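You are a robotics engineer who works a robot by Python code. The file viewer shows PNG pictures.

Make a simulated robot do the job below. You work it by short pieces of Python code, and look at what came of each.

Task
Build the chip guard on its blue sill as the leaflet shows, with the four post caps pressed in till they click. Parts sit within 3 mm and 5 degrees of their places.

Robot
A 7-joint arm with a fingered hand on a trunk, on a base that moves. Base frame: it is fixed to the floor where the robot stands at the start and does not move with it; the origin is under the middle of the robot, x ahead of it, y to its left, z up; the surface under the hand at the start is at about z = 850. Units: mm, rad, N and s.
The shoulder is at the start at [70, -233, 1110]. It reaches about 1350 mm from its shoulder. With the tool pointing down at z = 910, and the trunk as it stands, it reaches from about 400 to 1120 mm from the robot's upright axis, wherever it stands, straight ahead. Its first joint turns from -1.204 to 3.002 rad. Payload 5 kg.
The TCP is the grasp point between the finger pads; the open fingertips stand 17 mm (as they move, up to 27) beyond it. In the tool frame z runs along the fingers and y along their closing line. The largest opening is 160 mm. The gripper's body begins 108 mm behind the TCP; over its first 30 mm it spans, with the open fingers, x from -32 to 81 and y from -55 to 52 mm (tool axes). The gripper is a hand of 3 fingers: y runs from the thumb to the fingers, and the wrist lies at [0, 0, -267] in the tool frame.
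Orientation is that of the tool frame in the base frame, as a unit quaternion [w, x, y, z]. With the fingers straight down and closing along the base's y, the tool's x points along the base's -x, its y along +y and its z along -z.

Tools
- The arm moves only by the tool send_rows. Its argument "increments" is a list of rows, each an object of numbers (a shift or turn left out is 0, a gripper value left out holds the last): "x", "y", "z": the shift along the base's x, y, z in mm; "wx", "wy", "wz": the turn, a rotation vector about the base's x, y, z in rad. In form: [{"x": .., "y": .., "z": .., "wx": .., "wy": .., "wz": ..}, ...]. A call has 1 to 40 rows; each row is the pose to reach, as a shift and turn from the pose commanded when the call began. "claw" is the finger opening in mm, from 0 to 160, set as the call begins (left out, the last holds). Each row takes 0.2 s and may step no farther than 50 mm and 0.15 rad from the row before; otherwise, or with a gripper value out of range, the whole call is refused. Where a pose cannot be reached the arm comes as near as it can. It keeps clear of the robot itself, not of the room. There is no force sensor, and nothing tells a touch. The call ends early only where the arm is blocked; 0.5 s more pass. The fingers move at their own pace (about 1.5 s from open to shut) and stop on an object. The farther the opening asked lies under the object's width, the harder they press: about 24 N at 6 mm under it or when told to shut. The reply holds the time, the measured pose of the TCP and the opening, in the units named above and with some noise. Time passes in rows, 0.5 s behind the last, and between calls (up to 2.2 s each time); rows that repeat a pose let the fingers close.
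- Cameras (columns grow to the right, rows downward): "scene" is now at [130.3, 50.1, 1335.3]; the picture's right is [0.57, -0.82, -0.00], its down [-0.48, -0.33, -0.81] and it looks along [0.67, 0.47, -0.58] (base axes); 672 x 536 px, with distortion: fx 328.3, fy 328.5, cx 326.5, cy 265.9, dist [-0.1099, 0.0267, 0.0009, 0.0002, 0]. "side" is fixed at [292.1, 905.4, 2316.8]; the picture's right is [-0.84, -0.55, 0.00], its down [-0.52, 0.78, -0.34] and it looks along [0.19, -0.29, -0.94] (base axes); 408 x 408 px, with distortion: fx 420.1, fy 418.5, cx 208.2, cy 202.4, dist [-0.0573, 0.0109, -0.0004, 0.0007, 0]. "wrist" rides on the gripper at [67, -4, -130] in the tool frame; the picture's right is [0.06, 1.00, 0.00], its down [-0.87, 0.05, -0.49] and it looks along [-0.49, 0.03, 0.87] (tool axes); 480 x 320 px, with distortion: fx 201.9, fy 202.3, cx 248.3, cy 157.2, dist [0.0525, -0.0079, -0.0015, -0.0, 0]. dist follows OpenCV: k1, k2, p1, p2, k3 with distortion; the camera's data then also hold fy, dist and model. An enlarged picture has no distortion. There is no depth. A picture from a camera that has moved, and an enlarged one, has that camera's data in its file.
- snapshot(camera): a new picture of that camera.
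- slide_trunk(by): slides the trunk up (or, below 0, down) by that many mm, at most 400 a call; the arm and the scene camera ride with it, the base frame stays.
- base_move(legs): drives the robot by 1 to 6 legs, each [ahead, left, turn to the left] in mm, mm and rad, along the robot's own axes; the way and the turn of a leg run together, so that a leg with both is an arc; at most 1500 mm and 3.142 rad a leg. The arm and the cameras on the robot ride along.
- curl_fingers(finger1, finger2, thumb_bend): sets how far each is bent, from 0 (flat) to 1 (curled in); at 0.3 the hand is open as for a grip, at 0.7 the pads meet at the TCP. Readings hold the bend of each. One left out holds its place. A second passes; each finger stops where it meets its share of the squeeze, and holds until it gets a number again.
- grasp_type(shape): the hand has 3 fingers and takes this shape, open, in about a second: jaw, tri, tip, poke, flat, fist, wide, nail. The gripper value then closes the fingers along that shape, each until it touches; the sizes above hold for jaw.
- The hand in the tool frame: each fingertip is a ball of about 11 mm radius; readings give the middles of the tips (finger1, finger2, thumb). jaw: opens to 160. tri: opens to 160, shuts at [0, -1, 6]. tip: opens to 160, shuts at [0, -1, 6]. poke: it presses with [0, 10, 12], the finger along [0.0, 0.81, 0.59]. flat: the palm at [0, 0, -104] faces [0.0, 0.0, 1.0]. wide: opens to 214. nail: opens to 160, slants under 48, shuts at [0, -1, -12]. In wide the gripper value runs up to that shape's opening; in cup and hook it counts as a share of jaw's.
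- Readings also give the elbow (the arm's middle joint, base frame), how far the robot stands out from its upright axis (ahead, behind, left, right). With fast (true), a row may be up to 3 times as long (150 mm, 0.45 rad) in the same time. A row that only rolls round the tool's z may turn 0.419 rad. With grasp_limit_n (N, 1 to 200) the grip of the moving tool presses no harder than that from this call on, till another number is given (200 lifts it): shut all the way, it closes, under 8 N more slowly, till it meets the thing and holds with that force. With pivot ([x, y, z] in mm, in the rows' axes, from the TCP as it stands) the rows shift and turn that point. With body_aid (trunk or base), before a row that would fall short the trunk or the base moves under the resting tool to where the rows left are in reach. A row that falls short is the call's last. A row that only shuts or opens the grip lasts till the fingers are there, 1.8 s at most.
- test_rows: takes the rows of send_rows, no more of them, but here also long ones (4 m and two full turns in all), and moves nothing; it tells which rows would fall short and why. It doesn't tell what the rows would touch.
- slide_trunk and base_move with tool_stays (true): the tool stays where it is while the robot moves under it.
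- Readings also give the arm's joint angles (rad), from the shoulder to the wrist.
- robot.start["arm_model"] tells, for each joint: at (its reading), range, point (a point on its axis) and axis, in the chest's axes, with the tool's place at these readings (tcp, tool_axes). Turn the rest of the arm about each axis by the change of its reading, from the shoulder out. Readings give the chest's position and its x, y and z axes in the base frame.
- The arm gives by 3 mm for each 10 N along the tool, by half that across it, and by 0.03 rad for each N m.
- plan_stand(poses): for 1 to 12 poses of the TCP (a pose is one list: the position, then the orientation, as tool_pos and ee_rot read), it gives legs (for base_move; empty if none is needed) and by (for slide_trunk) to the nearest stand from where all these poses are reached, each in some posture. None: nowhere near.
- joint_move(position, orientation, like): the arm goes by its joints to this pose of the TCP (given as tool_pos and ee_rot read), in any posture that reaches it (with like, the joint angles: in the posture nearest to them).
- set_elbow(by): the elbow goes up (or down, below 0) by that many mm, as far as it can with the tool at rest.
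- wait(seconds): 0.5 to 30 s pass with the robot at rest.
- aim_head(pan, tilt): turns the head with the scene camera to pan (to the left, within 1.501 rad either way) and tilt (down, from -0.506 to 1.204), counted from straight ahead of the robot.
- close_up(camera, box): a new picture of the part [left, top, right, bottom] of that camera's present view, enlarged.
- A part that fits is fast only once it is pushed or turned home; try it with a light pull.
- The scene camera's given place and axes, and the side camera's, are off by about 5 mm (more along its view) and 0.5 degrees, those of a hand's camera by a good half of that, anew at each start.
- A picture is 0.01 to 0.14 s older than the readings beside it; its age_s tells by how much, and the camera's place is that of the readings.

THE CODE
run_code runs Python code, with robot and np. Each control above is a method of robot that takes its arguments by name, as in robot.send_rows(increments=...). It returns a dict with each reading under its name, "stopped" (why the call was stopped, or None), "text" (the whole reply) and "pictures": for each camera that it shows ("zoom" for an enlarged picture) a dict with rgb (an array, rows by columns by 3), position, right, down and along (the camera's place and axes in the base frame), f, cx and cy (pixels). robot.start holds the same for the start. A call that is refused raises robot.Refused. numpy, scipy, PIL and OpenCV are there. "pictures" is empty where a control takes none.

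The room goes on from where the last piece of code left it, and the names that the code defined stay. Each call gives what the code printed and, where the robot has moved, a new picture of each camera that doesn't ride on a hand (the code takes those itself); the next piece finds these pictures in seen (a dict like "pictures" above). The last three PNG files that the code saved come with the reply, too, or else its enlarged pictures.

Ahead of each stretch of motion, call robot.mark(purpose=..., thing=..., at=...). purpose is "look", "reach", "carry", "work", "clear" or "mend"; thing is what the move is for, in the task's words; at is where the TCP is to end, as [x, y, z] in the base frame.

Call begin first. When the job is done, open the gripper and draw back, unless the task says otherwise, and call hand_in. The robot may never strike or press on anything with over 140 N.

Request:
begin()

```text
The code runs in /workdir/runs/start0.
time: 0.0
tool_pos: [674.3, 164.4, 1144.4]
ee_rot: [0.0, 0.0, 1.0, 0.001]
grip_width: 159.5
shape: jaw
bend: [0.3, 0.3, 0.3]
fingertips: [[14.8, 89.2, 6.2], [-15.1, 90.2, 6.8], [-0.6, -92.3, 5.3]]
joint angles: [2.327, 0.066, -1.78, 1.531, -1.461, 0.756, 1.426]
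elbow: [486.1, -234.0, 1490.5]
trunk travel left (down, up): [-500.0, 440.0]
robot x, y, heading: [5.0, -4.8, 0.001]
stands out: [733.0, 280.0, 280.0, 318.0]
chest position: [4.4, -1.8, 1109.6]
chest axes: [[1.0, 0.0, -0.0043], [0.0, 1.0, 0.0013], [0.0043, -0.0013, 1.0]]
head pan, tilt: [0.607, 0.616]
at 0 s; pictures: scene, side
```

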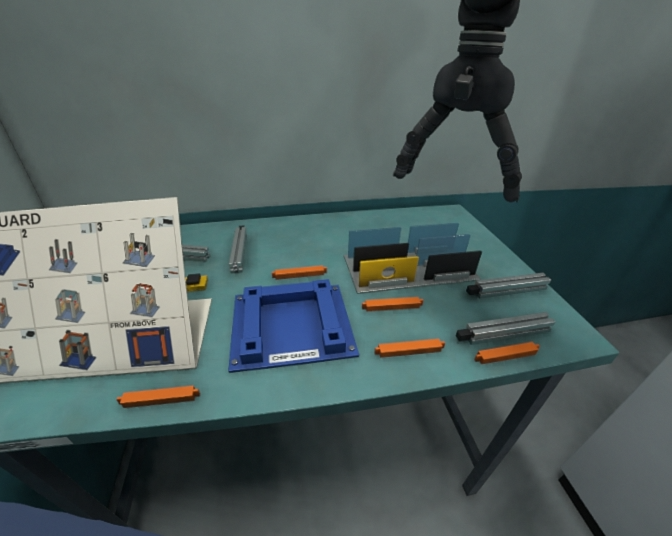

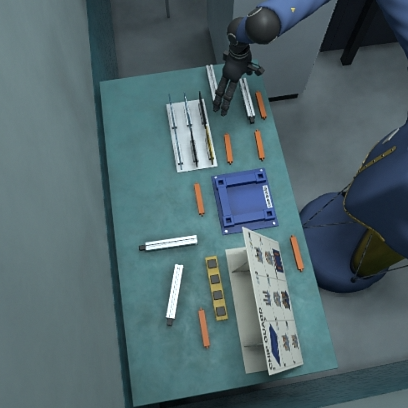

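```python
import json, PIL.Image as Image
print({k:(v if k not in('pictures','text') else None) for k,v in robot.start.items()})
for k,v in robot.start['pictures'].items(): print(k,{a:b for a,b in v.items() if a!='rgb'})
r=robot.close_up(camera='scene',box=[0,190,190,390])
print(r['text']); print({a:b for a,b in r['pictures']['zoom'].items() if a!='rgb'}, r['pictures']['zoom']['rgb'].shape)
```

```text
{'stopped': None, 'text': None, 'time': 0.0, 'tool_pos': [674.3, 164.4, 1144.4], 'ee_rot': [0.0, 0.0, 1.0, 0.001], 'grip_width': 159.5, 'shape': 'jaw', 'bend': [0.3, 0.3, 0.3], 'fingertips': [[14.8, 89.2, 6.2], [-15.1, 90.2, 6.8], [-0.6, -92.3, 5.3]], 'joint angles': [2.327, 0.066, -1.78, 1.531, -1.461, 0.756, 1.426], 'elbow': [486.1, -234.0, 1490.5], 'trunk travel left (down, up)': [-500.0, 440.0], 'robot x, y, heading': [5.0, -4.8, 0.001], 'stands out': [733.0, 280.0, 280.0, 318.0], 'chest position': [4.4, -1.8, 1109.6], 'chest axes': [[1.0, 0.0, -0.0043], [0.0, 1.0, 0.0013], [0.0043, -0.0013, 1.0]], 'head pan, tilt': [0.607, 0.616], 'pictures': None, 'arm_model': {'at': [2.3274, 0.06667, -1.78058, 1.53135, -1.46032, 0.75625, 1.42576], 'range': [[-1.15192, 2.96706], [-0.40143, 2.56563], [-2.56563, 2.56563], [0.03491, 2.51327], [-1.46608, 1.46608], [-2.00713, 2.00713], [-3.00197, 3.00197]], 'point': [[65.3, -143.9, 1.0], [65.3, -231.8, 1.1], [187.0, -242.9, 117.0], [478.3, -232.0, 383.5], [598.1, 176.6, 375.7], [662.6, 167.2, 307.6], [663.0, 167.1, 252.6]], 'axis': [[0.0, -1.0, 0.0013], [0.6895, -0.0009, -0.7242], [0.7226, -0.0657, 0.6881], [-0.6644, 0.2087, 0.7177], [0.7146, -0.1041, 0.6918], [0.1445, 0.9895, -0.0004], [0.0076, -0.0016, -1.0]], 'slides': [False, False, False, False, False, False, False], 'tcp': [664.7, 166.7, 40.9], 'tool_axes': [[-1.0, -0.0001, -0.0076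], [-0.0001, 1.0, -0.0016], [0.0076, -0.0016, -1.0]]}}
scene {'position': array([ 130.3,   50.1, 1335.3]), 'right': array([ 0.5703, -0.8214, -0.0035]), 'down': array([-0.4786, -0.3288, -0.8141]), 'along': array([ 0.6676,  0.466 , -0.5807]), 'f': 328.3, 'cx': 326.5, 'cy': 265.9, 'fy': 328.5, 'dist': array([-0.1099,  0.0267,  0.0009,  0.0002,  0.    ]), 'model': 'radial', 'age_s': 0.027}
wrist {'position': array([ 609.3,  158.9, 1273.8]), 'right': array([-0.0619,  0.9981,  0.0012]), 'down': array([0.8696, 0.0533, 0.491 ]), 'along': array([ 0.49  ,  0.0315, -0.8711]), 'f': 201.9, 'cx': 248.3, 'cy': 157.2, 'fy': 202.3, 'dist': array([ 0.0525, -0.0079, -0.0015, -0.    ,  0.    ]), 'model': 'radial', 'age_s': 0.049}
side {'position': array([ 292.1,  905.4, 2316.8]), 'right': array([-0.8351, -0.55  ,  0.    ]), 'down': array([-0.5165,  0.7843, -0.3436]), 'along': array([ 0.189 , -0.287 , -0.9391]), 'f': 420.1, 'cx': 208.2, 'cy': 202.4, 'fy': 418.5, 'dist': array([-0.0573,  0.0109, -0.0004,  0.0007,  0.    ]), 'model': 'radial', 'age_s': 0.069}
2.42 times; it has an f, cx and cy of its own
{'position': array([ 130.3,   50.1, 1335.3]), 'right': array([ 0.5703, -0.8214, -0.0035]), 'down': array([-0.4786, -0.3288, -0.8141]), 'along': array([ 0.6676,  0.466 , -0.5807]), 'f': 795.2, 'cx': 944.6, 'cy': 204.5, 'age_s': 0.027} (538, 672, 3)
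at 0 s; pictures: 002_zoom.png
```

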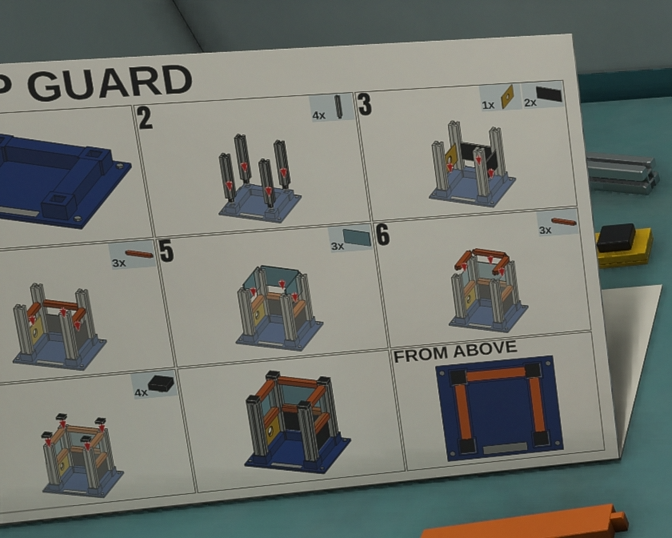

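```python
def zoom(cam,box,name=None):
    r=robot.close_up(camera=cam,box=box)
    z=r['pictures']['zoom']
    if name: Image.fromarray(z['rgb']).save(name)
    return z
zoom('scene',[95,212,185,280],'a.png')
zoom('scene',[25,315,115,383],'b.png')
zoom('scene',[100,310,190,378],'c.png')
```

```text
at 0 s; pictures: a.png, b.png, c.png
```

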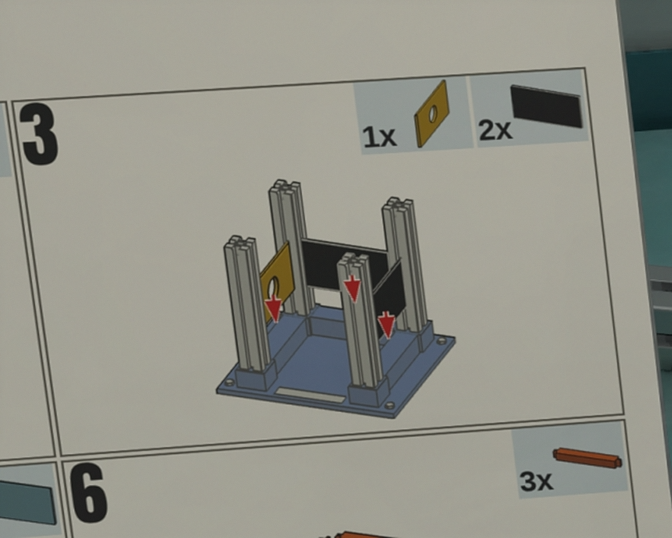

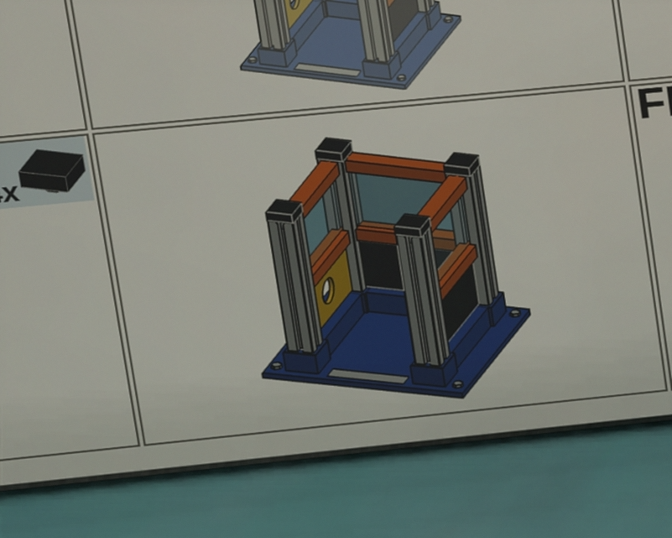

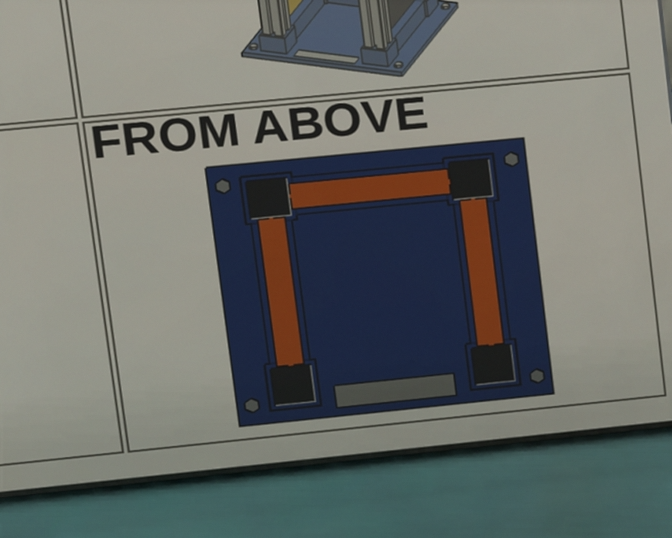

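```python
zoom('scene',[18,218,108,286],'a.png')
zoom('scene',[20,265,110,333],'b.png')
zoom('scene',[98,260,188,328],'c.png')
```

```text
at 0 s; pictures: a.png, b.png, c.png
```

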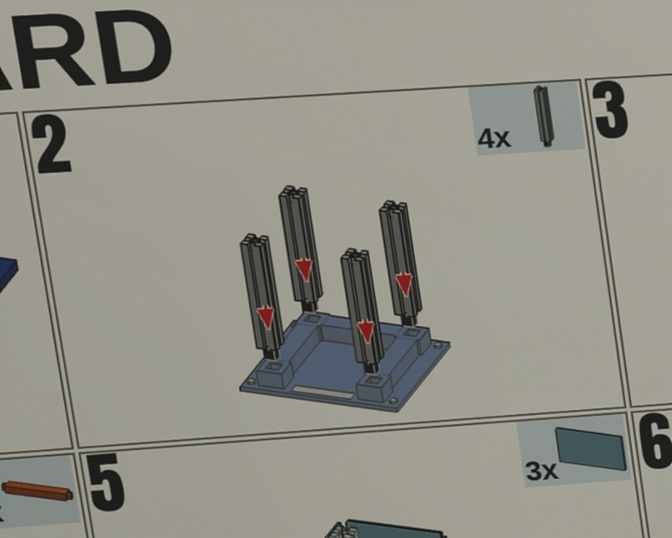

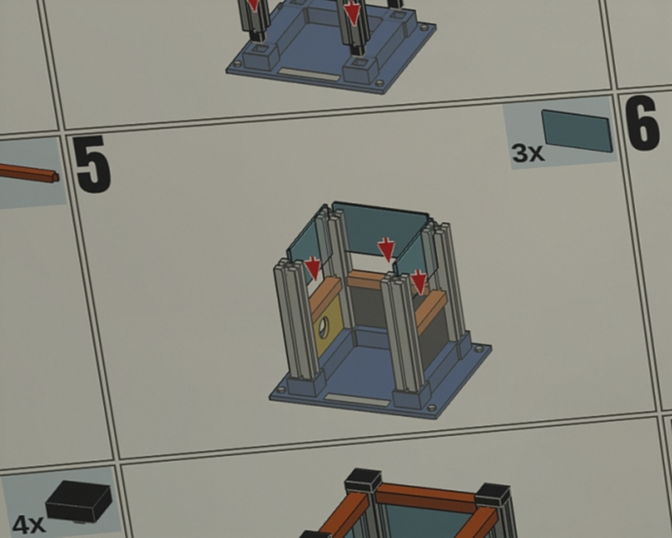

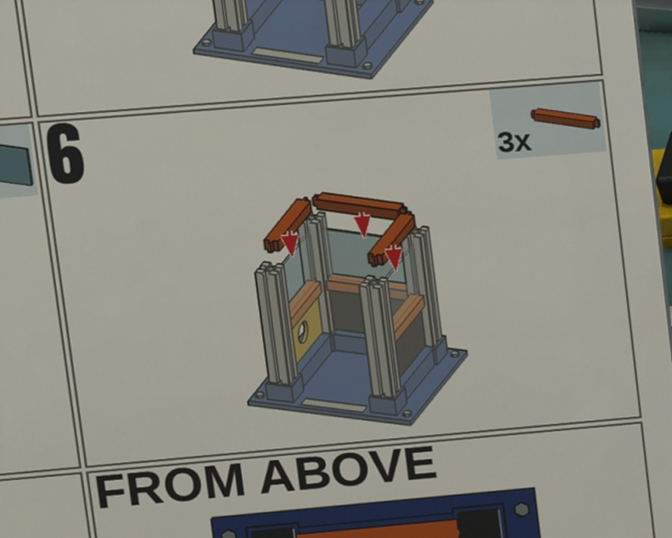

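```python
zoom('scene',[220,260,370,380],'a.png')
zoom('scene',[340,205,490,310],'b.png')
zoom('scene',[440,260,570,370],'c.png')
```

```text
at 0 s; pictures: a.png, b.png, c.png
```

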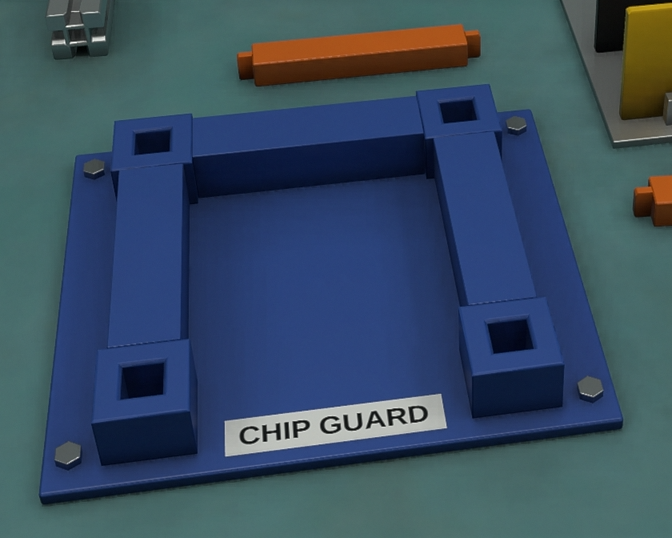

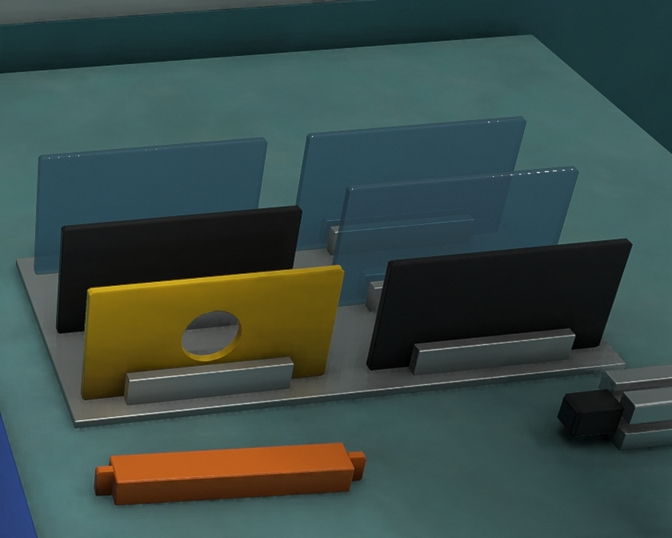

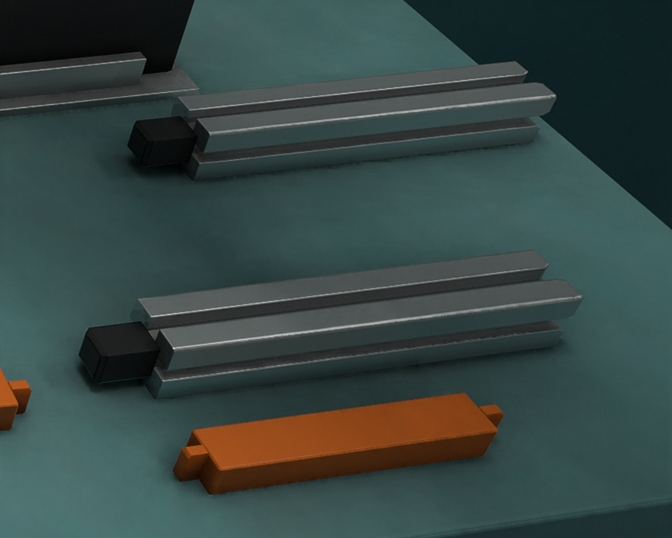

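```python
zoom('side',[130,220,260,360],'a.png')
zoom('side',[150,55,280,185],'b.png')
zoom('side',[190,150,300,260],'c.png')
```

```text
at 0 s; pictures: a.png, b.png, c.png
```

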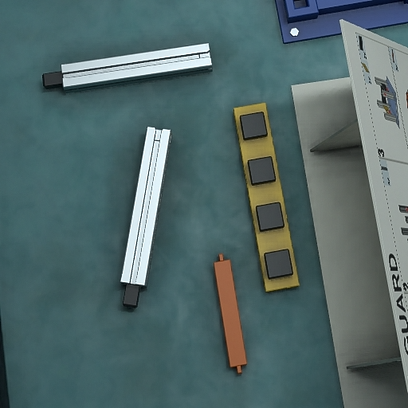

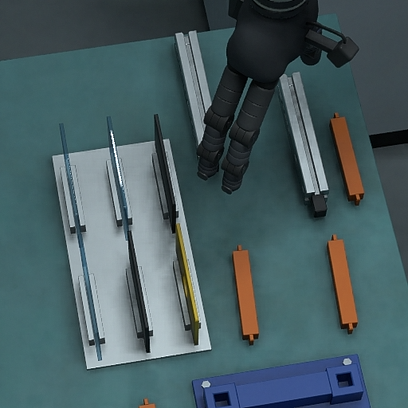

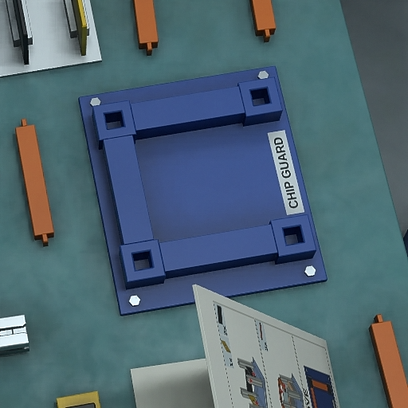

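```python
import cv2, pickle, os
from scipy.spatial.transform import Rotation as Rot
from scipy.optimize import least_squares
np.set_printoptions(precision=2,suppress=True,linewidth=160)
def camR(c):
    R=np.array([c['right'],c['down'],c['along']],float)
    u,s,vt=np.linalg.svd(R); return u@vt
def camK(c): return np.array([[c['f'],0,c['cx']],[0,c.get('fy',c['f']),c['cy']],[0,0,1.]])
def ray(c,uv):
    d=np.array(c.get('dist',np.zeros(5)),float)
    p=cv2.undistortPointsIter(np.array(uv,float).reshape(-1,1,2),camK(c),d,None,None,(cv2.TERM_CRITERIA_COUNT|cv2.TERM_CRITERIA_EPS,50,1e-9)).reshape(-1,2)
    v=np.c_[p,np.ones(len(p))]@camR(c)
    return v/np.linalg.norm(v,axis=1)[:,None]
def onz(c,uv,z):
    v=ray(c,uv); o=np.array(c['position'],float)
    return o+v*((z-o[2])/v[:,2])[:,None]
def proj(c,P):
    P=np.array(P,float).reshape(-1,3)
    q=(P-np.array(c['position']))@camR(c).T
    d=np.array(c.get('dist',np.zeros(5)),float)
    return cv2.projectPoints(q,np.zeros(3),np.zeros(3),camK(c),d)[0].reshape(-1,2)
def tri(obs):
    A=np.zeros((3,3));b=np.zeros(3)
    for c,uv in obs:
        v=ray(c,uv)[0];M=np.eye(3)-np.outer(v,v);A+=M;b+=M@np.array(c['position'])
    p=np.linalg.solve(A,b)
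    return p,[float(np.linalg.norm(np.cross(ray(c,uv)[0],p-np.array(c['position'])))) for c,uv in obs]
Z={}
def zoom(cam,box,name=None):
    r=robot.close_up(camera=cam,box=[int(b) for b in box])
    z=r['pictures']['zoom']
    if name: Image.fromarray(z['rgb']).save(name+'.png'); Z[name]=z
    return z
def snap(cam,name=None,scale=1):
    r=robot.snapshot(camera=cam); z=r['pictures'][cam]
    if name:
        im=Image.fromarray(z['rgb']); im=im.resize((im.width*scale,im.height*scale),Image.BICUBIC); im.save(name+'.png'); Z[name]=z
    return z
S0=robot.start['pictures']['scene']; D0=robot.start['pictures']['side']
w=snap('wrist','w0',2)
zoom('scene',[220,260,370,380],'sill_s')
zoom('side',[190,150,300,260],'sill_d')
print(Z['sill_s']['rgb'].shape,Z['sill_d']['rgb'].shape)
```

```text
(538, 672, 3) (408, 408, 3)
at 0 s; pictures: w0.png, sill_s.png, sill_d.png
```

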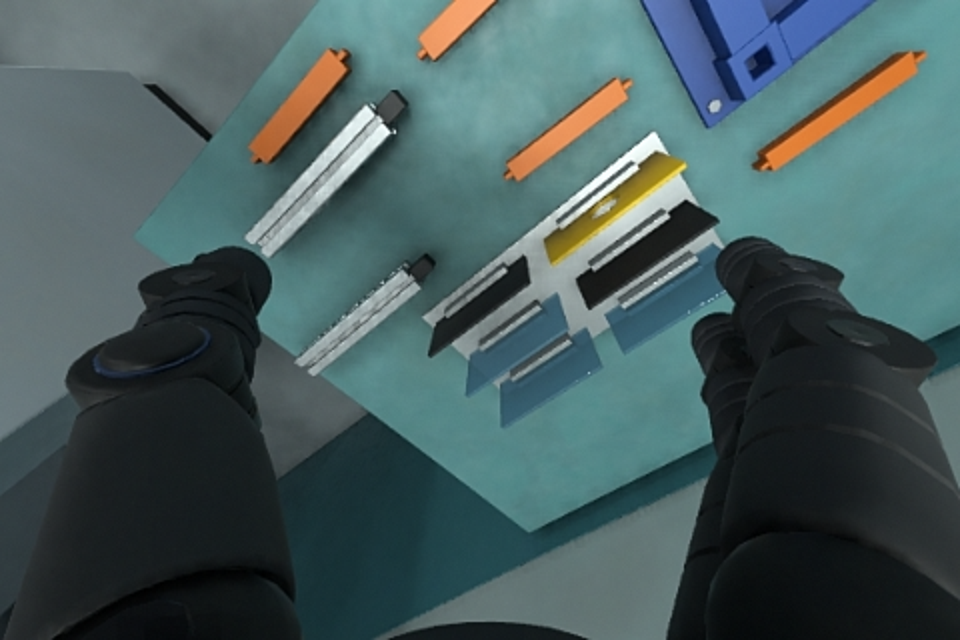

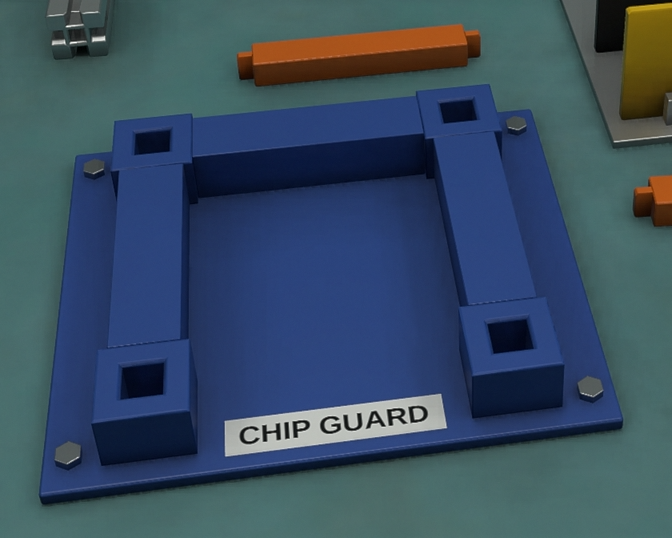

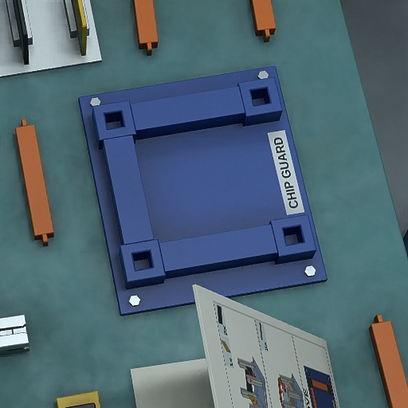

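```python
s=Z['sill_s'];d=Z['sill_d']
pts={'FL':((142.5,379),(292,235.5)),'FR':((510,335),(261.5,96.5)),'BL':((153,141),(141.5,260.5)),'BR':((457,110.5),(113.5,120)),
'bFL':((68,452),(310,271)),'bFR':((590,387),(263,75)),'bBL':((94,166.5),(135,300.5)),'bBR':((516,123),(95.5,101.5))}
for k,(a,b) in pts.items():
    p,e=tri([(s,a),(d,b)]);print(k,p,np.round(e,1))
w=Z['w0']
print(tri([(s,pts['BR'][0]),(w,(760/2,62/2))]), tri([(s,pts['bBR'][0]),(w,(714/2,105/2))]))
print(onz(S0,[(618,357),(461,205),(0,450),(190,222)],850))
print(onz(D0,[(100,81),(255,62),(338,368),(133,406)],850))
```

```text
FL [372.81 383.68 884.22] [1.3 1.3]
FR [474.   273.92 886.5 ] [0.8 0.8]
BL [481.44 486.6  884.87] [1.7 1.7]
BR [583.97 377.96 885.55] [1.9 1.9]
bFL [340.73 397.48 862.08] [1.1 1.1]
bFR [487.81 242.09 862.55] [1.2 1.2]
bBL [467.74 518.1  862.76] [1.6 1.6]
bBR [614.92 362.85 863.66] [1.9 1.9]
(array([584.46, 375.62, 881.4 ]), [4.878523219190723, 4.878523219190716]) (array([615.89, 360.32, 859.28]), [5.169785698768219, 5.16978569876824])
[[ 759.55 -200.95  850.  ]
 [1262.17  259.2   850.  ]
 [  10.61  575.17  850.  ]
 [ 639.3   942.04  850.  ]]
[[1266.68  252.14  850.  ]
 [ 772.96 -187.84  850.  ]
 [ -89.09  708.75  850.  ]
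 [ 405.44 1171.12  850.  ]]
at 0 s; pictures: none, as the robot has not moved
```

```python
zoom('side',[215,225,315,380],'a')
zoom('scene',[0,265,70,385],'b')
zoom('scene',[170,215,270,295],'c')
```

```text
at 0 s; pictures: a.png, b.png, c.png
```

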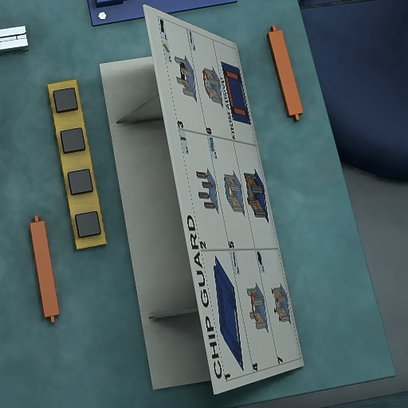

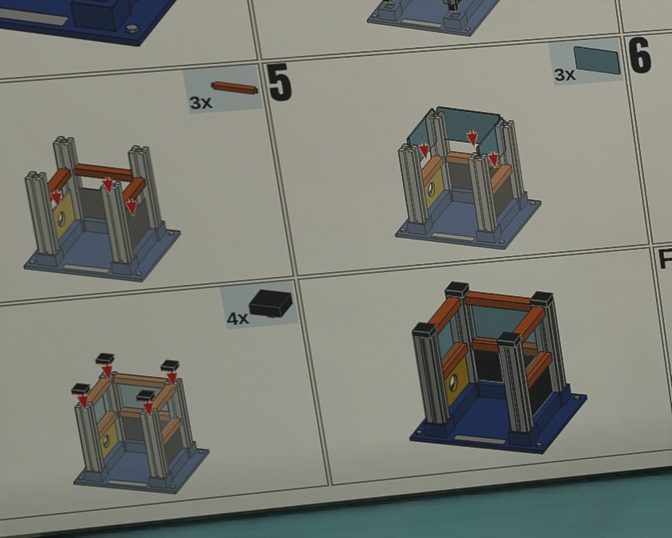

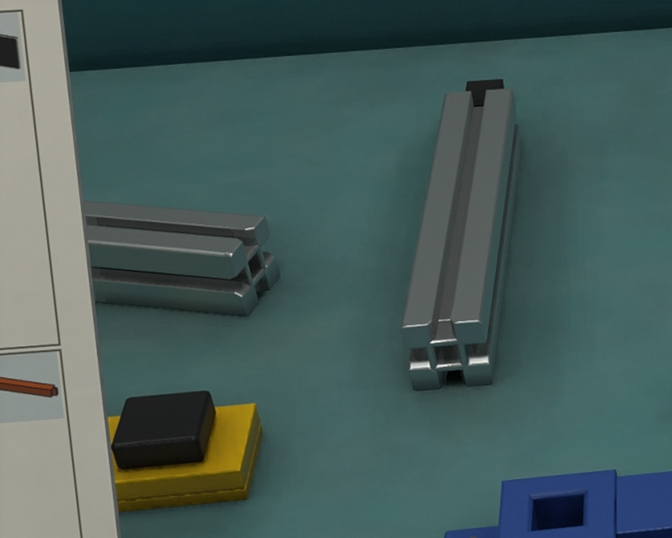

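```python
TH=np.radians(42.9); O=np.array([478.,380.5,0])
def RzM(a): return np.array([[np.cos(a),-np.sin(a),0],[np.sin(a),np.cos(a),0],[0,0,1.]])
def T2B(p): return np.array(p,float)@RzM(TH).T+O
def B2T(p): return (np.array(p,float)-O)@RzM(TH)
def ortho(c,u0,u1,v0,v1,z,s):
    us=np.arange(u1,u0,-1/s); vs=np.arange(v1,v0,-1/s)
    V,U=np.meshgrid(vs,us); P=T2B(np.c_[U.ravel(),V.ravel(),np.full(U.size,z)])
    uv=proj(c,P).reshape(U.shape+(2,)).astype(np.float32)
    return cv2.remap(c['rgb'],uv[...,0],uv[...,1],cv2.INTER_CUBIC)
z=zoom('side',[70,50,408,408])
im=ortho(z,-250,550,-650,750,865,1.0).copy()
for u in range(-200,551,100):
    cv2.line(im,(0,550-u),(1400,550-u),(255,255,0),1); cv2.putText(im,str(u),(2,550-u-2),0,0.45,(255,255,0))
for v in range(-600,751,100):
    cv2.line(im,(750-v,0),(750-v,800),(255,255,0),1); cv2.putText(im,str(v),(750-v+2,12),0,0.45,(255,255,0))
Image.fromarray(im).save('a.png')
print(B2T([0,0,0]),B2T([70,-233,1110]))
```

```text
[-609.17   46.65    0.  ] [-716.5  -171.68 1110.  ]
at 0 s; pictures: a.png
```

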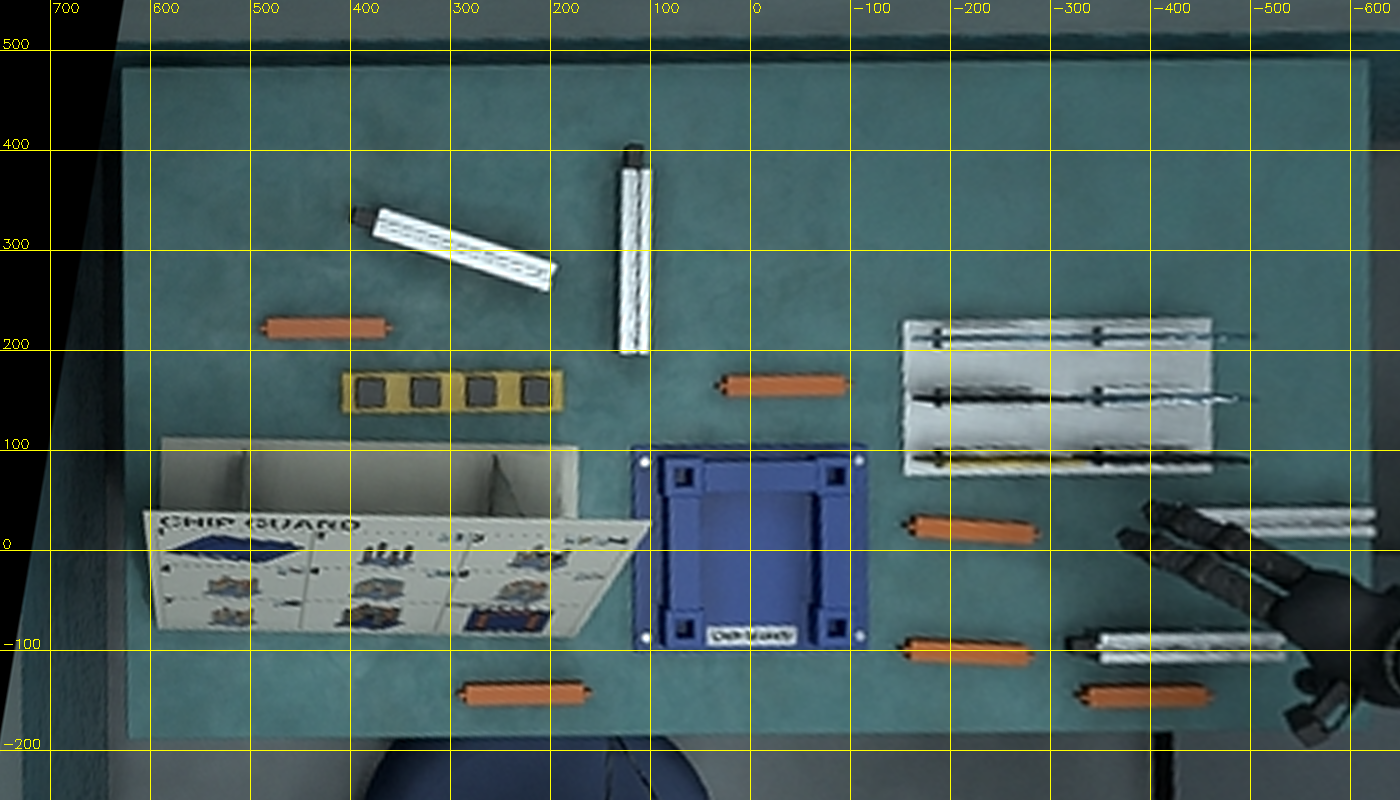

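```python
# leaflet top right corner, bottom right corner
print(B2T(tri([(S0,(176.5,197.5)),(D0,(243,226.5))])[0]), B2T(onz(S0,[(194,368),(211.5,298)],850)))
zoom('scene',[385,0,545,210],'hand_s')
zoom('scene',[385,110,545,210],'hand_s2')
zoom('side',[200,0,300,125],'hand_d')
```

```text
[  58.25  173.05 1117.59] [[-85.57 182.6  850.  ]
 [108.3  176.41 850.  ]]
at 0 s; pictures: hand_s.png, hand_s2.png, hand_d.png
```

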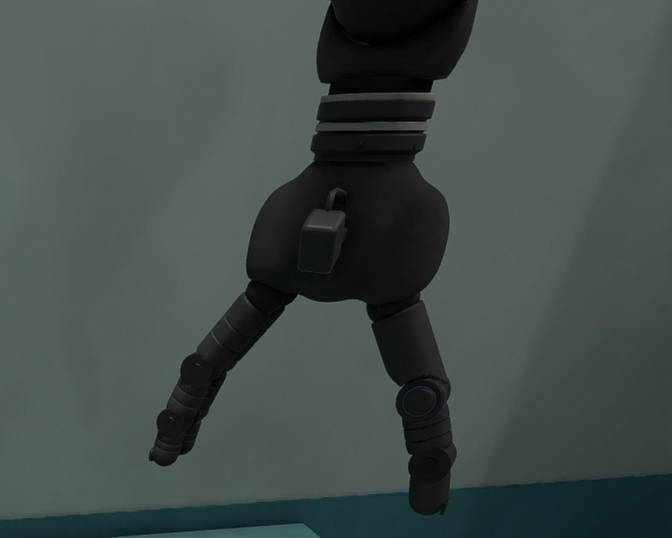

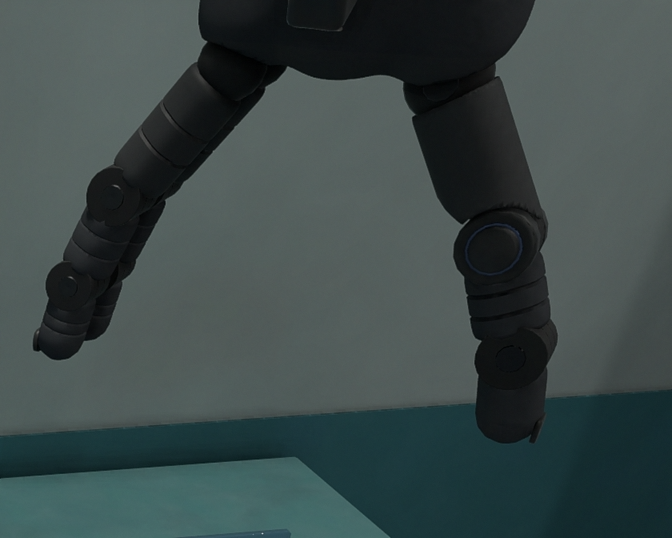

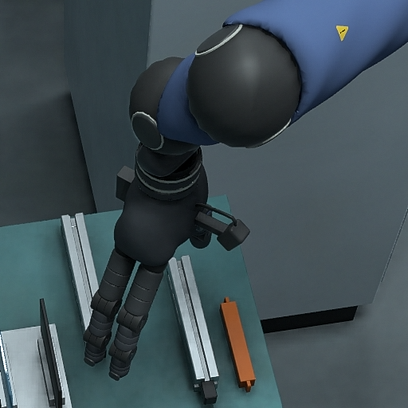

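```python
AM=robot.start['arm_model']
Q0=np.array(AM['at']); QR=np.array(AM['range']); JP=np.array(AM['point']); JA=np.array(AM['axis']); JA/=np.linalg.norm(JA,axis=1)[:,None]
def orth(R):
    u,s,vt=np.linalg.svd(R); return u@vt
TCP0=np.array(AM['tcp']); TR0=orth(np.array(AM['tool_axes']).T)
def rv2R(v):
    return cv2.Rodrigues(np.array(v,float))[0]
def R2rv(R): return Rot.from_matrix(R).as_rotvec()
def fk(q,full=False):
    R=np.eye(3);t=np.zeros(3);ps=[];ax=[]
    for i in range(7):
        ps.append(R@JP[i]+t);ax.append(R@JA[i])
        Ri=rv2R(JA[i]*(q[i]-Q0[i])); t=R@(JP[i]-Ri@JP[i])+t; R=R@Ri
    if full: return R@TCP0+t,R@TR0,np.array(ps),np.array(ax)
    return R@TCP0+t,R@TR0
def jac(q):
    p,R,ps,ax=fk(q,True)
    return p,R,np.r_[np.cross(ax,p-ps).T/300,ax.T],ps
def ik(p,R,q,it=60,cen=0.05):
    q=np.array(q,float).copy(); mid=QR.mean(1); half=(QR[:,1]-QR[:,0])/2
    for k in range(it):
        p1,R1,J,ps=jac(q); e=np.r_[(p-p1)/300,R2rv(R@R1.T)]
        free=np.ones(7,bool)
        for _ in range(3):
            Jf=J*free; Ji=Jf.T@np.linalg.inv(Jf@Jf.T+1e-4*np.eye(6))
            x=(q-mid)/half; g=-cen*(x**5)*free*(k<it-8)
            dq=Ji@e+(np.eye(7)-Ji@Jf)@g
            bad=((q+dq>QR[:,1])&(dq>0)&(q>=QR[:,1]-1e-6))|((q+dq<QR[:,0])&(dq<0)&(q<=QR[:,0]+1e-6))
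            if not (bad&free).any(): break
            free&=~bad
        m=np.abs(dq).max()
        if m>0.4: dq*=0.4/m
        q=np.clip(q+dq,QR[:,0],QR[:,1])
        if np.linalg.norm(e)<1e-4 and m<1e-3: break
    p1,R1,J,ps=jac(q); e=np.r_[(p-p1)/300,R2rv(R@R1.T)]
    return q,np.linalg.norm(e),ps
for q in [Q0,np.zeros(7)]:
    p,R,ps,ax=fk(q,True); print(p);print(R);print(np.c_[ps,ax])
r=robot.test_rows(increments=[{'x':0,'y':100,'z':-100,'wz':1.0}]); print(r['text']); print(r.keys())
```

```text
[664.7 166.7  40.9]
[[-1.   -0.    0.01]
 [-0.    1.   -0.  ]
 [-0.01 -0.   -1.  ]]
[[  65.3  -143.9     1.      0.     -1.      0.  ]
 [  65.3  -231.8     1.1     0.69   -0.     -0.72]
 [ 187.   -242.9   117.      0.72   -0.07    0.69]
 [ 478.3  -232.    383.5    -0.66    0.21    0.72]
 [ 598.1   176.6   375.7     0.71   -0.1     0.69]
 [ 662.6   167.2   307.6     0.14    0.99   -0.  ]
 [ 663.    167.1   252.6     0.01   -0.     -1.  ]]
[   71.05  -233.67 -1345.63]
[[-0.  1.  0.]
 [ 1.  0. -0.]
 [-0.  0. -1.]]
[[   65.3   -143.9      1.       0.      -1.       0.  ]
 [   65.29  -231.8      1.12    -1.       0.      -0.  ]
 [   66.02  -232.05  -167.3      0.      -0.      -1.  ]
 [  105.35  -232.54  -560.3     -0.      -1.       0.  ]
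 [   69.51  -233.14  -984.66    -1.       0.      -0.  ]
 [   69.96  -233.3  -1078.93    -0.      -1.       0.  ]
 [   70.21  -233.35 -1133.93     0.      -0.      -1.  ]]
every row is in reach
fingertips at the last pose, as now bent (base frame): [[589.0, 301.0, 1039.0], [606.0, 326.0, 1039.0], [751.0, 215.0, 1041.0]]
dict_keys(['stopped', 'text', 'every row is in reach', 'fingertips at the last pose, as now bent (base frame)', 'pictures'])
at 0 s; pictures: scene, side
```

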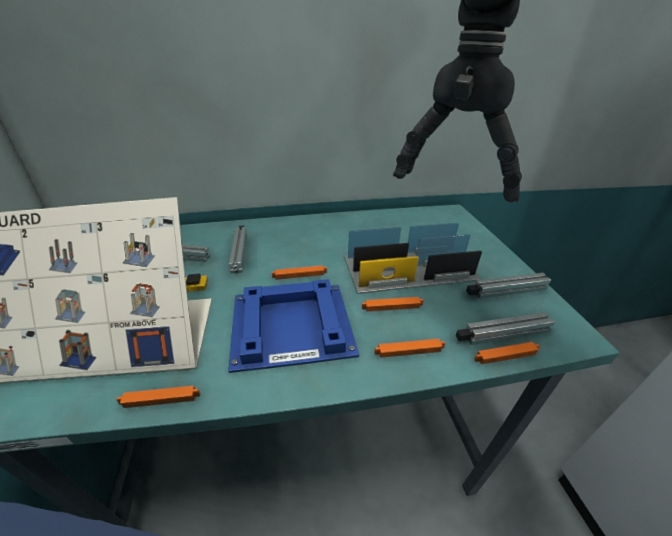

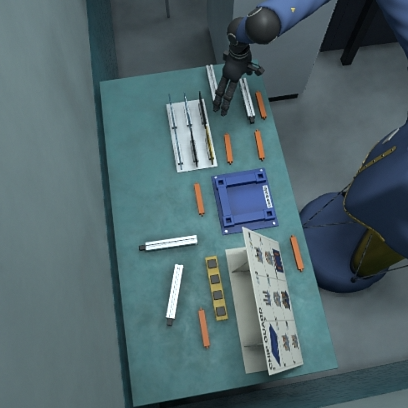

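```python
def Rdown(head,tilt=0):
    # tool down, tool x at heading (deg, table frame); tilt>0 pitches the fingers toward tool x (camera rises)
    h=np.radians(head); x=np.array([np.cos(h),np.sin(h),0]); z=np.array([0,0,-1.]); y=np.cross(z,x)
    R=np.c_[x,y,z]
    return R@rv2R([0,np.radians(tilt),0])
print(Rdown(90,90))
KP={'A':([-97,-440,870],Rdown(-90)),'B':([28,-527,870],Rdown(-90)),'C':([287,115,870],Rdown(180)),'D':([300,285,870],Rdown(-108)),
'pFL':([-75,75,990],Rdown(90,90)),'pBL':([75,75,990],Rdown(90,90)),'pFR':([-75,-75,990],Rdown(90,90)),'pBR':([75,-75,990],Rdown(90,90)),
'pan1':([90,-230,925],Rdown(90)),'pan6':([213,-380,925],Rdown(90)),'L':([0,75,960],Rdown(180)),'Lhi':([0,75,1160],Rdown(180)),'R':([0,-75,960],Rdown(180)),'Bk':([75,0,960],Rdown(90)),'Bkhi':([75,0,1160],Rdown(90)),
'R1':([-143,225,865],Rdown(90)),'R2':([-102,-218,865],Rdown(90)),'R4':([-146,-393,865],Rdown(90)),'R6':([222,425,865],Rdown(90)),'R6hi':([222,425,1100],Rdown(90)),'cap4':([158,379,875],Rdown(180)),'capFL':([-75,75,1080],Rdown(180))}
rng=np.random.default_rng(0)
def best_ik(p,R,n=6):
    best=None
    for i in range(n):
        q=Q0 if i==0 else np.array([rng.uniform(0.5,2.2),rng.uniform(0.2,1.5),rng.uniform(-1.5,0.5),rng.uniform(0.8,2),rng.uniform(-1,1),rng.uniform(-1,1),rng.uniform(-2,2)])
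        q,e,ps=ik(p,R,q,40,0.15)
        if e<2e-3:
            m=np.min(np.minimum(q-QR[:,0],QR[:,1]-q))
            if best is None or m>best[0]: best=(m,q,ps)
    return best
def evalstand(u,v,h,z):
    Rc=RzM(np.radians(h)); c=np.array([u,v,z])
    for k,(p,R) in KP.items():
        b=best_ik(Rc.T@(np.array(p)-c),Rc.T@R)
        print(k, None if b is None else (round(b[0],2),b[1],'elb',np.round(Rc@b[2][3]+c)))
import time;t=time.time()
print('now');evalstand(-609,47,-43,1110)
print('turned');evalstand(-609,47,0,1250)
print(time.time()-t)
```

```text
[[ 0.  1.  0.]
 [ 0. -0.  1.]
 [ 1.  0. -0.]]
now
A (np.float64(0.31), array([ 2.09,  0.33, -2.04,  1.87, -1.15,  0.39, -0.82]), 'elb', array([-474., -604., 1368.]))
B (np.float64(0.27), array([ 2.02,  0.18, -2.1 ,  1.42, -1.2 ,  0.5 , -1.11]), 'elb', array([-394., -567., 1336.]))
C None
D None
pFL (np.float64(0.36), array([ 0.91,  0.09, -1.01,  1.95, -0.92,  0.45,  2.65]), 'elb', array([-399., -493.,  782.]))
pBL (np.float64(0.34), array([ 1.06, -0.06, -1.06,  1.55, -0.94,  0.6 ,  2.49]), 'elb', array([-311., -456.,  854.]))
pFR (np.float64(0.42), array([ 0.95,  0.27, -0.92,  1.89, -1.  ,  0.68,  2.58]), 'elb', array([-463., -569.,  813.]))
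pBR (np.float64(0.47), array([ 1.14,  0.1 , -1.05,  1.48, -0.99,  0.81,  2.43]), 'elb', array([-356., -538.,  893.]))
pan1 (np.float64(0.25), array([ 2.09, -0.12, -1.91,  1.46, -1.22,  0.56,  2.42]), 'elb', array([-293., -422., 1377.]))
pan6 (np.float64(0.11), array([ 2.  , -0.29, -2.18,  0.84, -1.29,  0.79,  1.93]), 'elb', array([-231., -361., 1313.]))
L (np.float64(0.02), array([ 2.29, -0.38, -1.71,  1.63, -1.07,  0.63,  1.38]), 'elb', array([-273., -252., 1443.]))
Lhi (np.float64(0.07), array([ 2.59, -0.33, -1.7 ,  1.47, -1.08,  1.  ,  1.25]), 'elb', array([-373., -195., 1554.]))
R (np.float64(0.23), array([ 2.23, -0.18, -1.8 ,  1.73, -1.1 ,  0.59,  1.22]), 'elb', array([-310., -365., 1443.]))
Bk (np.float64(0.04), array([ 2.17, -0.36, -1.74,  1.45, -1.24,  0.6 ,  2.68]), 'elb', array([-249., -287., 1396.]))
Bkhi (np.float64(0.03), array([ 2.5 , -0.37, -1.79,  1.26, -1.25,  1.  ,  2.52]), 'elb', array([-331., -204., 1517.]))
R1 None
R2 (np.float64(0.27), array([ 2.04,  0.11, -1.83,  2.02, -1.18,  0.34,  2.73]), 'elb', array([-368., -530., 1360.]))
R4 (np.float64(0.27), array([ 2.07,  0.38, -1.96,  2.03, -1.19,  0.33,  2.44]), 'elb', array([-490., -619., 1356.]))
R6 None
R6hi None
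cap4 None
capFL (np.float64(0.15), array([ 2.48, -0.25, -1.6 ,  1.75, -1.04,  0.8 ,  1.46]), 'elb', array([-361., -262., 1534.]))
turned
A (np.float64(0.27), array([-0.67,  1.93,  0.4 ,  2.24, -1.16,  0.04, -0.71]), 'elb', array([-387., -705., 1397.]))
B (np.float64(0.33), array([ 2.02, -0.07,  2.18,  1.9 ,  0.89,  0.25, -0.21]), 'elb', array([ -28., -178., 1476.]))
C (np.float64(0.25), array([ 1.77,  0.08, -2.04,  1.2 , -1.21,  0.36,  1.13]), 'elb', array([  10., -195., 1350.]))
D (np.float64(0.14), array([ 1.7 , -0.26, -2.05,  0.76, -1.3 ,  0.46, -0.2 ]), 'elb', array([ -13.,   -7., 1307.]))
pFL (np.float64(0.27), array([ 0.43,  0.9 , -0.72,  2.24, -0.53,  0.37,  2.53]), 'elb', array([-361., -608.,  929.]))
pBL (np.float64(0.52), array([ 0.6 ,  0.73, -0.69,  1.92, -0.7 ,  0.49,  2.48]), 'elb', array([-273., -544.,  912.]))
pFR (np.float64(0.32), array([ 0.77,  1.3 , -1.23,  2.2 , -0.11,  0.69,  2.61]), 'elb', array([-406., -717., 1130.]))
pBR (np.float64(0.43), array([ 0.73,  1.06, -0.94,  1.89, -0.42,  0.78,  2.57]), 'elb', array([-325., -659., 1042.]))
pan1 (np.float64(0.16), array([ 1.94,  0.81, -2.02,  1.96, -1.31,  0.17,  2.69]), 'elb', array([-153., -567., 1386.]))
pan6 (np.float64(0.13), array([ 1.91,  0.83, -2.06,  1.54, -1.34,  0.23,  2.25]), 'elb', array([-158., -578., 1369.]))
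L (np.float64(0.31), array([ 2.01,  0.31, -1.96,  2.06, -1.16,  0.26,  1.72]), 'elb', array([ -45., -325., 1472.]))
Lhi (np.float64(0.28), array([ 2.32,  0.33, -1.92,  2.  , -1.19,  0.61,  1.66]), 'elb', array([-139., -333., 1613.]))
R (np.float64(0.26), array([ 2.04,  0.59, -2.02,  2.17, -1.21,  0.22,  1.54]), 'elb', array([-103., -468., 1457.]))
Bk None
Bkhi (np.float64(0.02), array([ 2.26,  0.42, -1.95,  1.88, -1.31,  0.57,  2.98]), 'elb', array([-129., -383., 1577.]))
R1 None
R2 (np.float64(0.01), array([ 1.85,  0.94, -2.  ,  2.4 , -1.31, -0.04,  2.99]), 'elb', array([-195., -618., 1336.]))
R4 (np.float64(0.12), array([-0.57,  2.1 ,  0.18,  2.39, -0.95, -0.01,  2.59]), 'elb', array([-358., -667., 1473.]))
R6 None
R6hi None
cap4 (np.float64(0.13), array([ 1.77, -0.27, -1.96,  1.12, -1.24,  0.37,  1.42]), 'elb', array([ -20.,    0., 1343.]))
capFL (np.float64(0.31), array([ 2.21,  0.34, -1.86,  2.2 , -1.15,  0.45,  1.87]), 'elb', array([-106., -340., 1569.]))
8.789207696914673
at 0 s; pictures: none, as the robot has not moved
```

```python
KP={'A':([-97,-440,870],Rdown(-90)),'B':([28,-527,870],Rdown(-90)),'C':([287,115,870],Rdown(180)),'D':([300,285,870],Rdown(-108)),'Dhi':([300,285,1050],Rdown(-108)),
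'pFL':([-75,75,990],Rdown(90,90)),'pBL':([75,75,990],Rdown(90,90)),'pFR':([-75,-75,990],Rdown(90,90)),'pBR':([75,-75,990],Rdown(90,90)),
'pan1':([90,-230,925],Rdown(-90)),'pan6':([213,-380,925],Rdown(-90)),'L':([0,75,960],Rdown(180)),'R':([0,-75,960],Rdown(180)),'Bk':([75,0,960],Rdown(-90)),
'R1':([-143,225,865],Rdown(-90)),'R2':([-102,-218,865],Rdown(-90)),'R4':([-146,-393,865],Rdown(-90)),'R6':([222,425,865],Rdown(-90)),'R6hi':([222,425,1050],Rdown(-90)),'cap4':([158,379,875],Rdown(-90)),'capFL':([-75,75,1080],Rdown(-90))}
def fam_ik(p,R,hor):
    best=(-1,None,None)
    for j7 in ([2.4] if hor else [0,1.5]):
        q=np.array([0.7,0.9,-0.9,2,-0.5,0.6,j7]) if hor else np.array([2,0.4,-2,1.7,-1.2,0.3,j7])
        q,e,ps=ik(p,R,q,30,0.15)
        if e<2e-3:
            m=np.min(np.minimum(q-QR[:,0],QR[:,1]-q))
            return (m,q,ps)
    return best
def score(u,v,h,z):
    Rc=RzM(np.radians(h)); c=np.array([u,v,z])
    return {k:fam_ik(Rc.T@(np.array(p)-c),Rc.T@R,k[0]=='p' and k[1]!='a')[0] for k,(p,R) in KP.items()}
t=time.time();res=[]
for u in (-620,-560):
  for v in (50,150,250):
    for h in (0,15):
      for z in (1110,1250):
        s=score(u,v,h,z); ks=sorted(s,key=s.get)[:4]
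        print(u,v,h,z,[(k,round(float(s[k]),2)) for k in ks])
print(time.time()-t)
```

```text
-620 50 0 1110 [('R6', -1.0), ('R6hi', -1.0), ('A', 0.0), ('B', 0.0)]
-620 50 0 1250 [('R6', -1.0), ('R6hi', -1.0), ('A', 0.02), ('R4', 0.02)]
-620 50 15 1110 [('A', -1.0), ('B', -1.0), ('R2', -1.0), ('R4', -1.0)]
-620 50 15 1250 [('R2', 0.02), ('pan6', 0.02), ('pan1', 0.05), ('B', 0.05)]
-620 150 0 1110 [('A', -1.0), ('R4', -1.0), ('B', 0.0), ('R2', 0.02)]
-620 150 0 1250 [('A', 0.0), ('R4', 0.0), ('B', 0.04), ('R2', 0.11)]
-620 150 15 1110 [('pan1', -1.0), ('pan6', -1.0), ('R2', -1.0), ('R4', -1.0)]
-620 150 15 1250 [('R2', -1.0), ('pan1', 0.0), ('pan6', 0.0), ('R', 0.04)]
-620 250 0 1110 [('A', -1.0), ('B', -1.0), ('R4', -1.0), ('pan6', 0.0)]
-620 250 0 1250 [('R4', 0.02), ('B', 0.03), ('R2', 0.04), ('pan1', 0.09)]
-620 250 15 1110 [('pan1', -1.0), ('pan6', -1.0), ('R', -1.0), ('R1', -1.0)]
-620 250 15 1250 [('pan1', 0.0), ('pan6', 0.0), ('R', 0.0), ('R1', 0.02)]
-560 50 0 1110 [('A', -1.0), ('R2', -1.0), ('R4', -1.0), ('R6hi', -1.0)]
-560 50 0 1250 [('A', 0.0), ('R4', 0.0), ('R6hi', 0.0), ('R2', 0.01)]
-560 50 15 1110 [('A', -1.0), ('B', -1.0), ('pFL', -1.0), ('pan6', -1.0)]
-560 50 15 1250 [('R2', -1.0), ('R4', -1.0), ('pan6', 0.0), ('pan1', 0.02)]
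-560 150 0 1110 [('A', -1.0), ('B', -1.0), ('R4', -1.0), ('R2', 0.0)]
-560 150 0 1250 [('B', 0.0), ('R4', 0.02), ('R2', 0.06), ('A', 0.1)]
-560 150 15 1110 [('pFL', -1.0), ('pan1', -1.0), ('pan6', -1.0), ('R2', -1.0)]
-560 150 15 1250 [('R2', -1.0), ('capFL', -1.0), ('pan1', 0.0), ('pan6', 0.0)]
-560 250 0 1110 [('A', -1.0), ('B', -1.0), ('R2', -1.0), ('R4', -1.0)]
-560 250 0 1250 [('B', 0.0), ('R2', 0.0), ('A', 0.03), ('R1', 0.04)]
-560 250 15 1110 [('pan1', -1.0), ('pan6', -1.0), ('R', -1.0), ('R1', -1.0)]
-560 250 15 1250 [('pan1', -1.0), ('pan6', -1.0), ('R1', -1.0), ('capFL', -1.0)]
9.51375412940979
at 0 s; pictures: none, as the robot has not moved
```

```python
from scipy.optimize import minimize
def mm_ik(p,R,q):
    q,e,ps=ik(p,R,q,15,0.1)
    def ce(x):
        p1,R1=fk(x[:7]); return np.r_[(p1-p)/300,R2rv(R1@R.T)]
    def cj(x): return np.c_[jac(x[:7])[2],np.zeros(6)]
    A=np.r_[np.c_[np.eye(7),-np.ones(7)],np.c_[-np.eye(7),-np.ones(7)]]; b=np.r_[-QR[:,0],QR[:,1]]
    r=minimize(lambda x:-x[7],np.r_[q,0],jac=lambda x:np.r_[np.zeros(7),-1.],constraints=[{'type':'eq','fun':ce,'jac':cj},{'type':'ineq','fun':lambda x:A@x+b,'jac':lambda x:A}],method='SLSQP',options={'maxiter':30,'ftol':1e-4})
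    if np.linalg.norm(ce(r.x))>3e-3: return (-1,None,None)
    return r.x[7],r.x[:7],fk(r.x[:7],True)[2]
def fam_ik(p,R,hor):
    return mm_ik(p,R,np.array([0.7,0.9,-0.9,2,-0.5,0.6,2.4]) if hor else np.array([2,0.4,-2,1.7,-1.2,0.3,0]))
t=time.time()
for u in (-640,-570):
  for v in (100,200):
    for h in (-12,0,12):
      for z in (1200,1320):
        s=score(u,v,h,z); ks=sorted(s,key=s.get)[:5]
        print(u,v,h,z,[(k,round(float(s[k]),2)) for k in ks])
print(time.time()-t)
```

```text
-640 100 -12 1200 [('R6', -0.31), ('R6hi', -0.28), ('D', -0.16), ('Dhi', -0.15), ('cap4', -0.05)]
-640 100 -12 1320 [('R6', -0.34), ('R6hi', -0.3), ('D', -0.18), ('Dhi', -0.15), ('cap4', -0.06)]
-640 100 0 1200 [('R6hi', -0.03), ('R6', 0.02), ('R4', 0.06), ('A', 0.07), ('Dhi', 0.12)]
-640 100 0 1320 [('R6', 0.0), ('R6hi', 0.02), ('Dhi', 0.18), ('D', 0.18), ('cap4', 0.21)]
-640 100 12 1200 [('B', -0.18), ('R2', 0.08), ('pan6', 0.14), ('R4', 0.16), ('pan1', 0.17)]
-640 100 12 1320 [('B', 0.1), ('R2', 0.16), ('capFL', 0.19), ('R4', 0.23), ('pan6', 0.24)]
-640 200 -12 1200 [('R6hi', -0.1), ('R6', -0.05), ('Dhi', 0.0), ('D', 0.05), ('cap4', 0.14)]
-640 200 -12 1320 [('R6', -0.07), ('R6hi', -0.06), ('D', 0.03), ('Dhi', 0.04), ('cap4', 0.14)]
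-640 200 0 1200 [('R4', -0.09), ('A', -0.03), ('B', 0.12), ('R2', 0.19), ('pan6', 0.2)]
-640 200 0 1320 [('R4', 0.14), ('A', 0.17), ('R6hi', 0.23), ('capFL', 0.24), ('R6', 0.24)]
-640 200 12 1200 [('R2', -0.11), ('pan1', 0.08), ('pan6', 0.1), ('R1', 0.11), ('R', 0.16)]
-640 200 12 1320 [('capFL', 0.12), ('R2', 0.13), ('R1', 0.19), ('pan1', 0.2), ('pan6', 0.22)]
-570 100 -12 1200 [('R6hi', -1.0), ('R6', -0.16), ('Dhi', -0.03), ('D', 0.03), ('cap4', 0.03)]
-570 100 -12 1320 [('R6', -0.18), ('R6hi', -0.16), ('D', 0.01), ('Dhi', 0.02), ('cap4', 0.02)]
-570 100 0 1200 [('R4', -0.08), ('A', -0.06), ('R2', 0.02), ('B', 0.08), ('R6hi', 0.1)]
-570 100 0 1320 [('R2', 0.1), ('R6', 0.13), ('R6hi', 0.13), ('R4', 0.14), ('A', 0.15)]
-570 100 12 1200 [('R2', -0.07), ('R4', 0.04), ('pFL', 0.07), ('pan6', 0.09), ('capFL', 0.1)]
-570 100 12 1320 [('R2', 0.02), ('capFL', 0.04), ('R4', 0.12), ('R', 0.14), ('R1', 0.21)]
-570 200 -12 1200 [('R6hi', 0.05), ('R6', 0.07), ('R4', 0.11), ('A', 0.14), ('Dhi', 0.17)]
-570 200 -12 1320 [('R6', 0.06), ('R6hi', 0.07), ('cap4', 0.19), ('capFL', 0.2), ('Dhi', 0.2)]
-570 200 0 1200 [('B', 0.03), ('R1', 0.09), ('R2', 0.09), ('capFL', 0.13), ('pan6', 0.18)]
-570 200 0 1320 [('capFL', 0.08), ('R2', 0.17), ('R1', 0.17), ('B', 0.21), ('R', 0.24)]
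-570 200 12 1200 [('R1', -0.01), ('pan1', 0.01), ('R2', 0.02), ('capFL', 0.02), ('pan6', 0.03)]
-570 200 12 1320 [('capFL', -0.03), ('R1', 0.07), ('R2', 0.1), ('R', 0.15), ('pan1', 0.15)]
7.0839691162109375
at 0 s; pictures: none, as the robot has not moved
```

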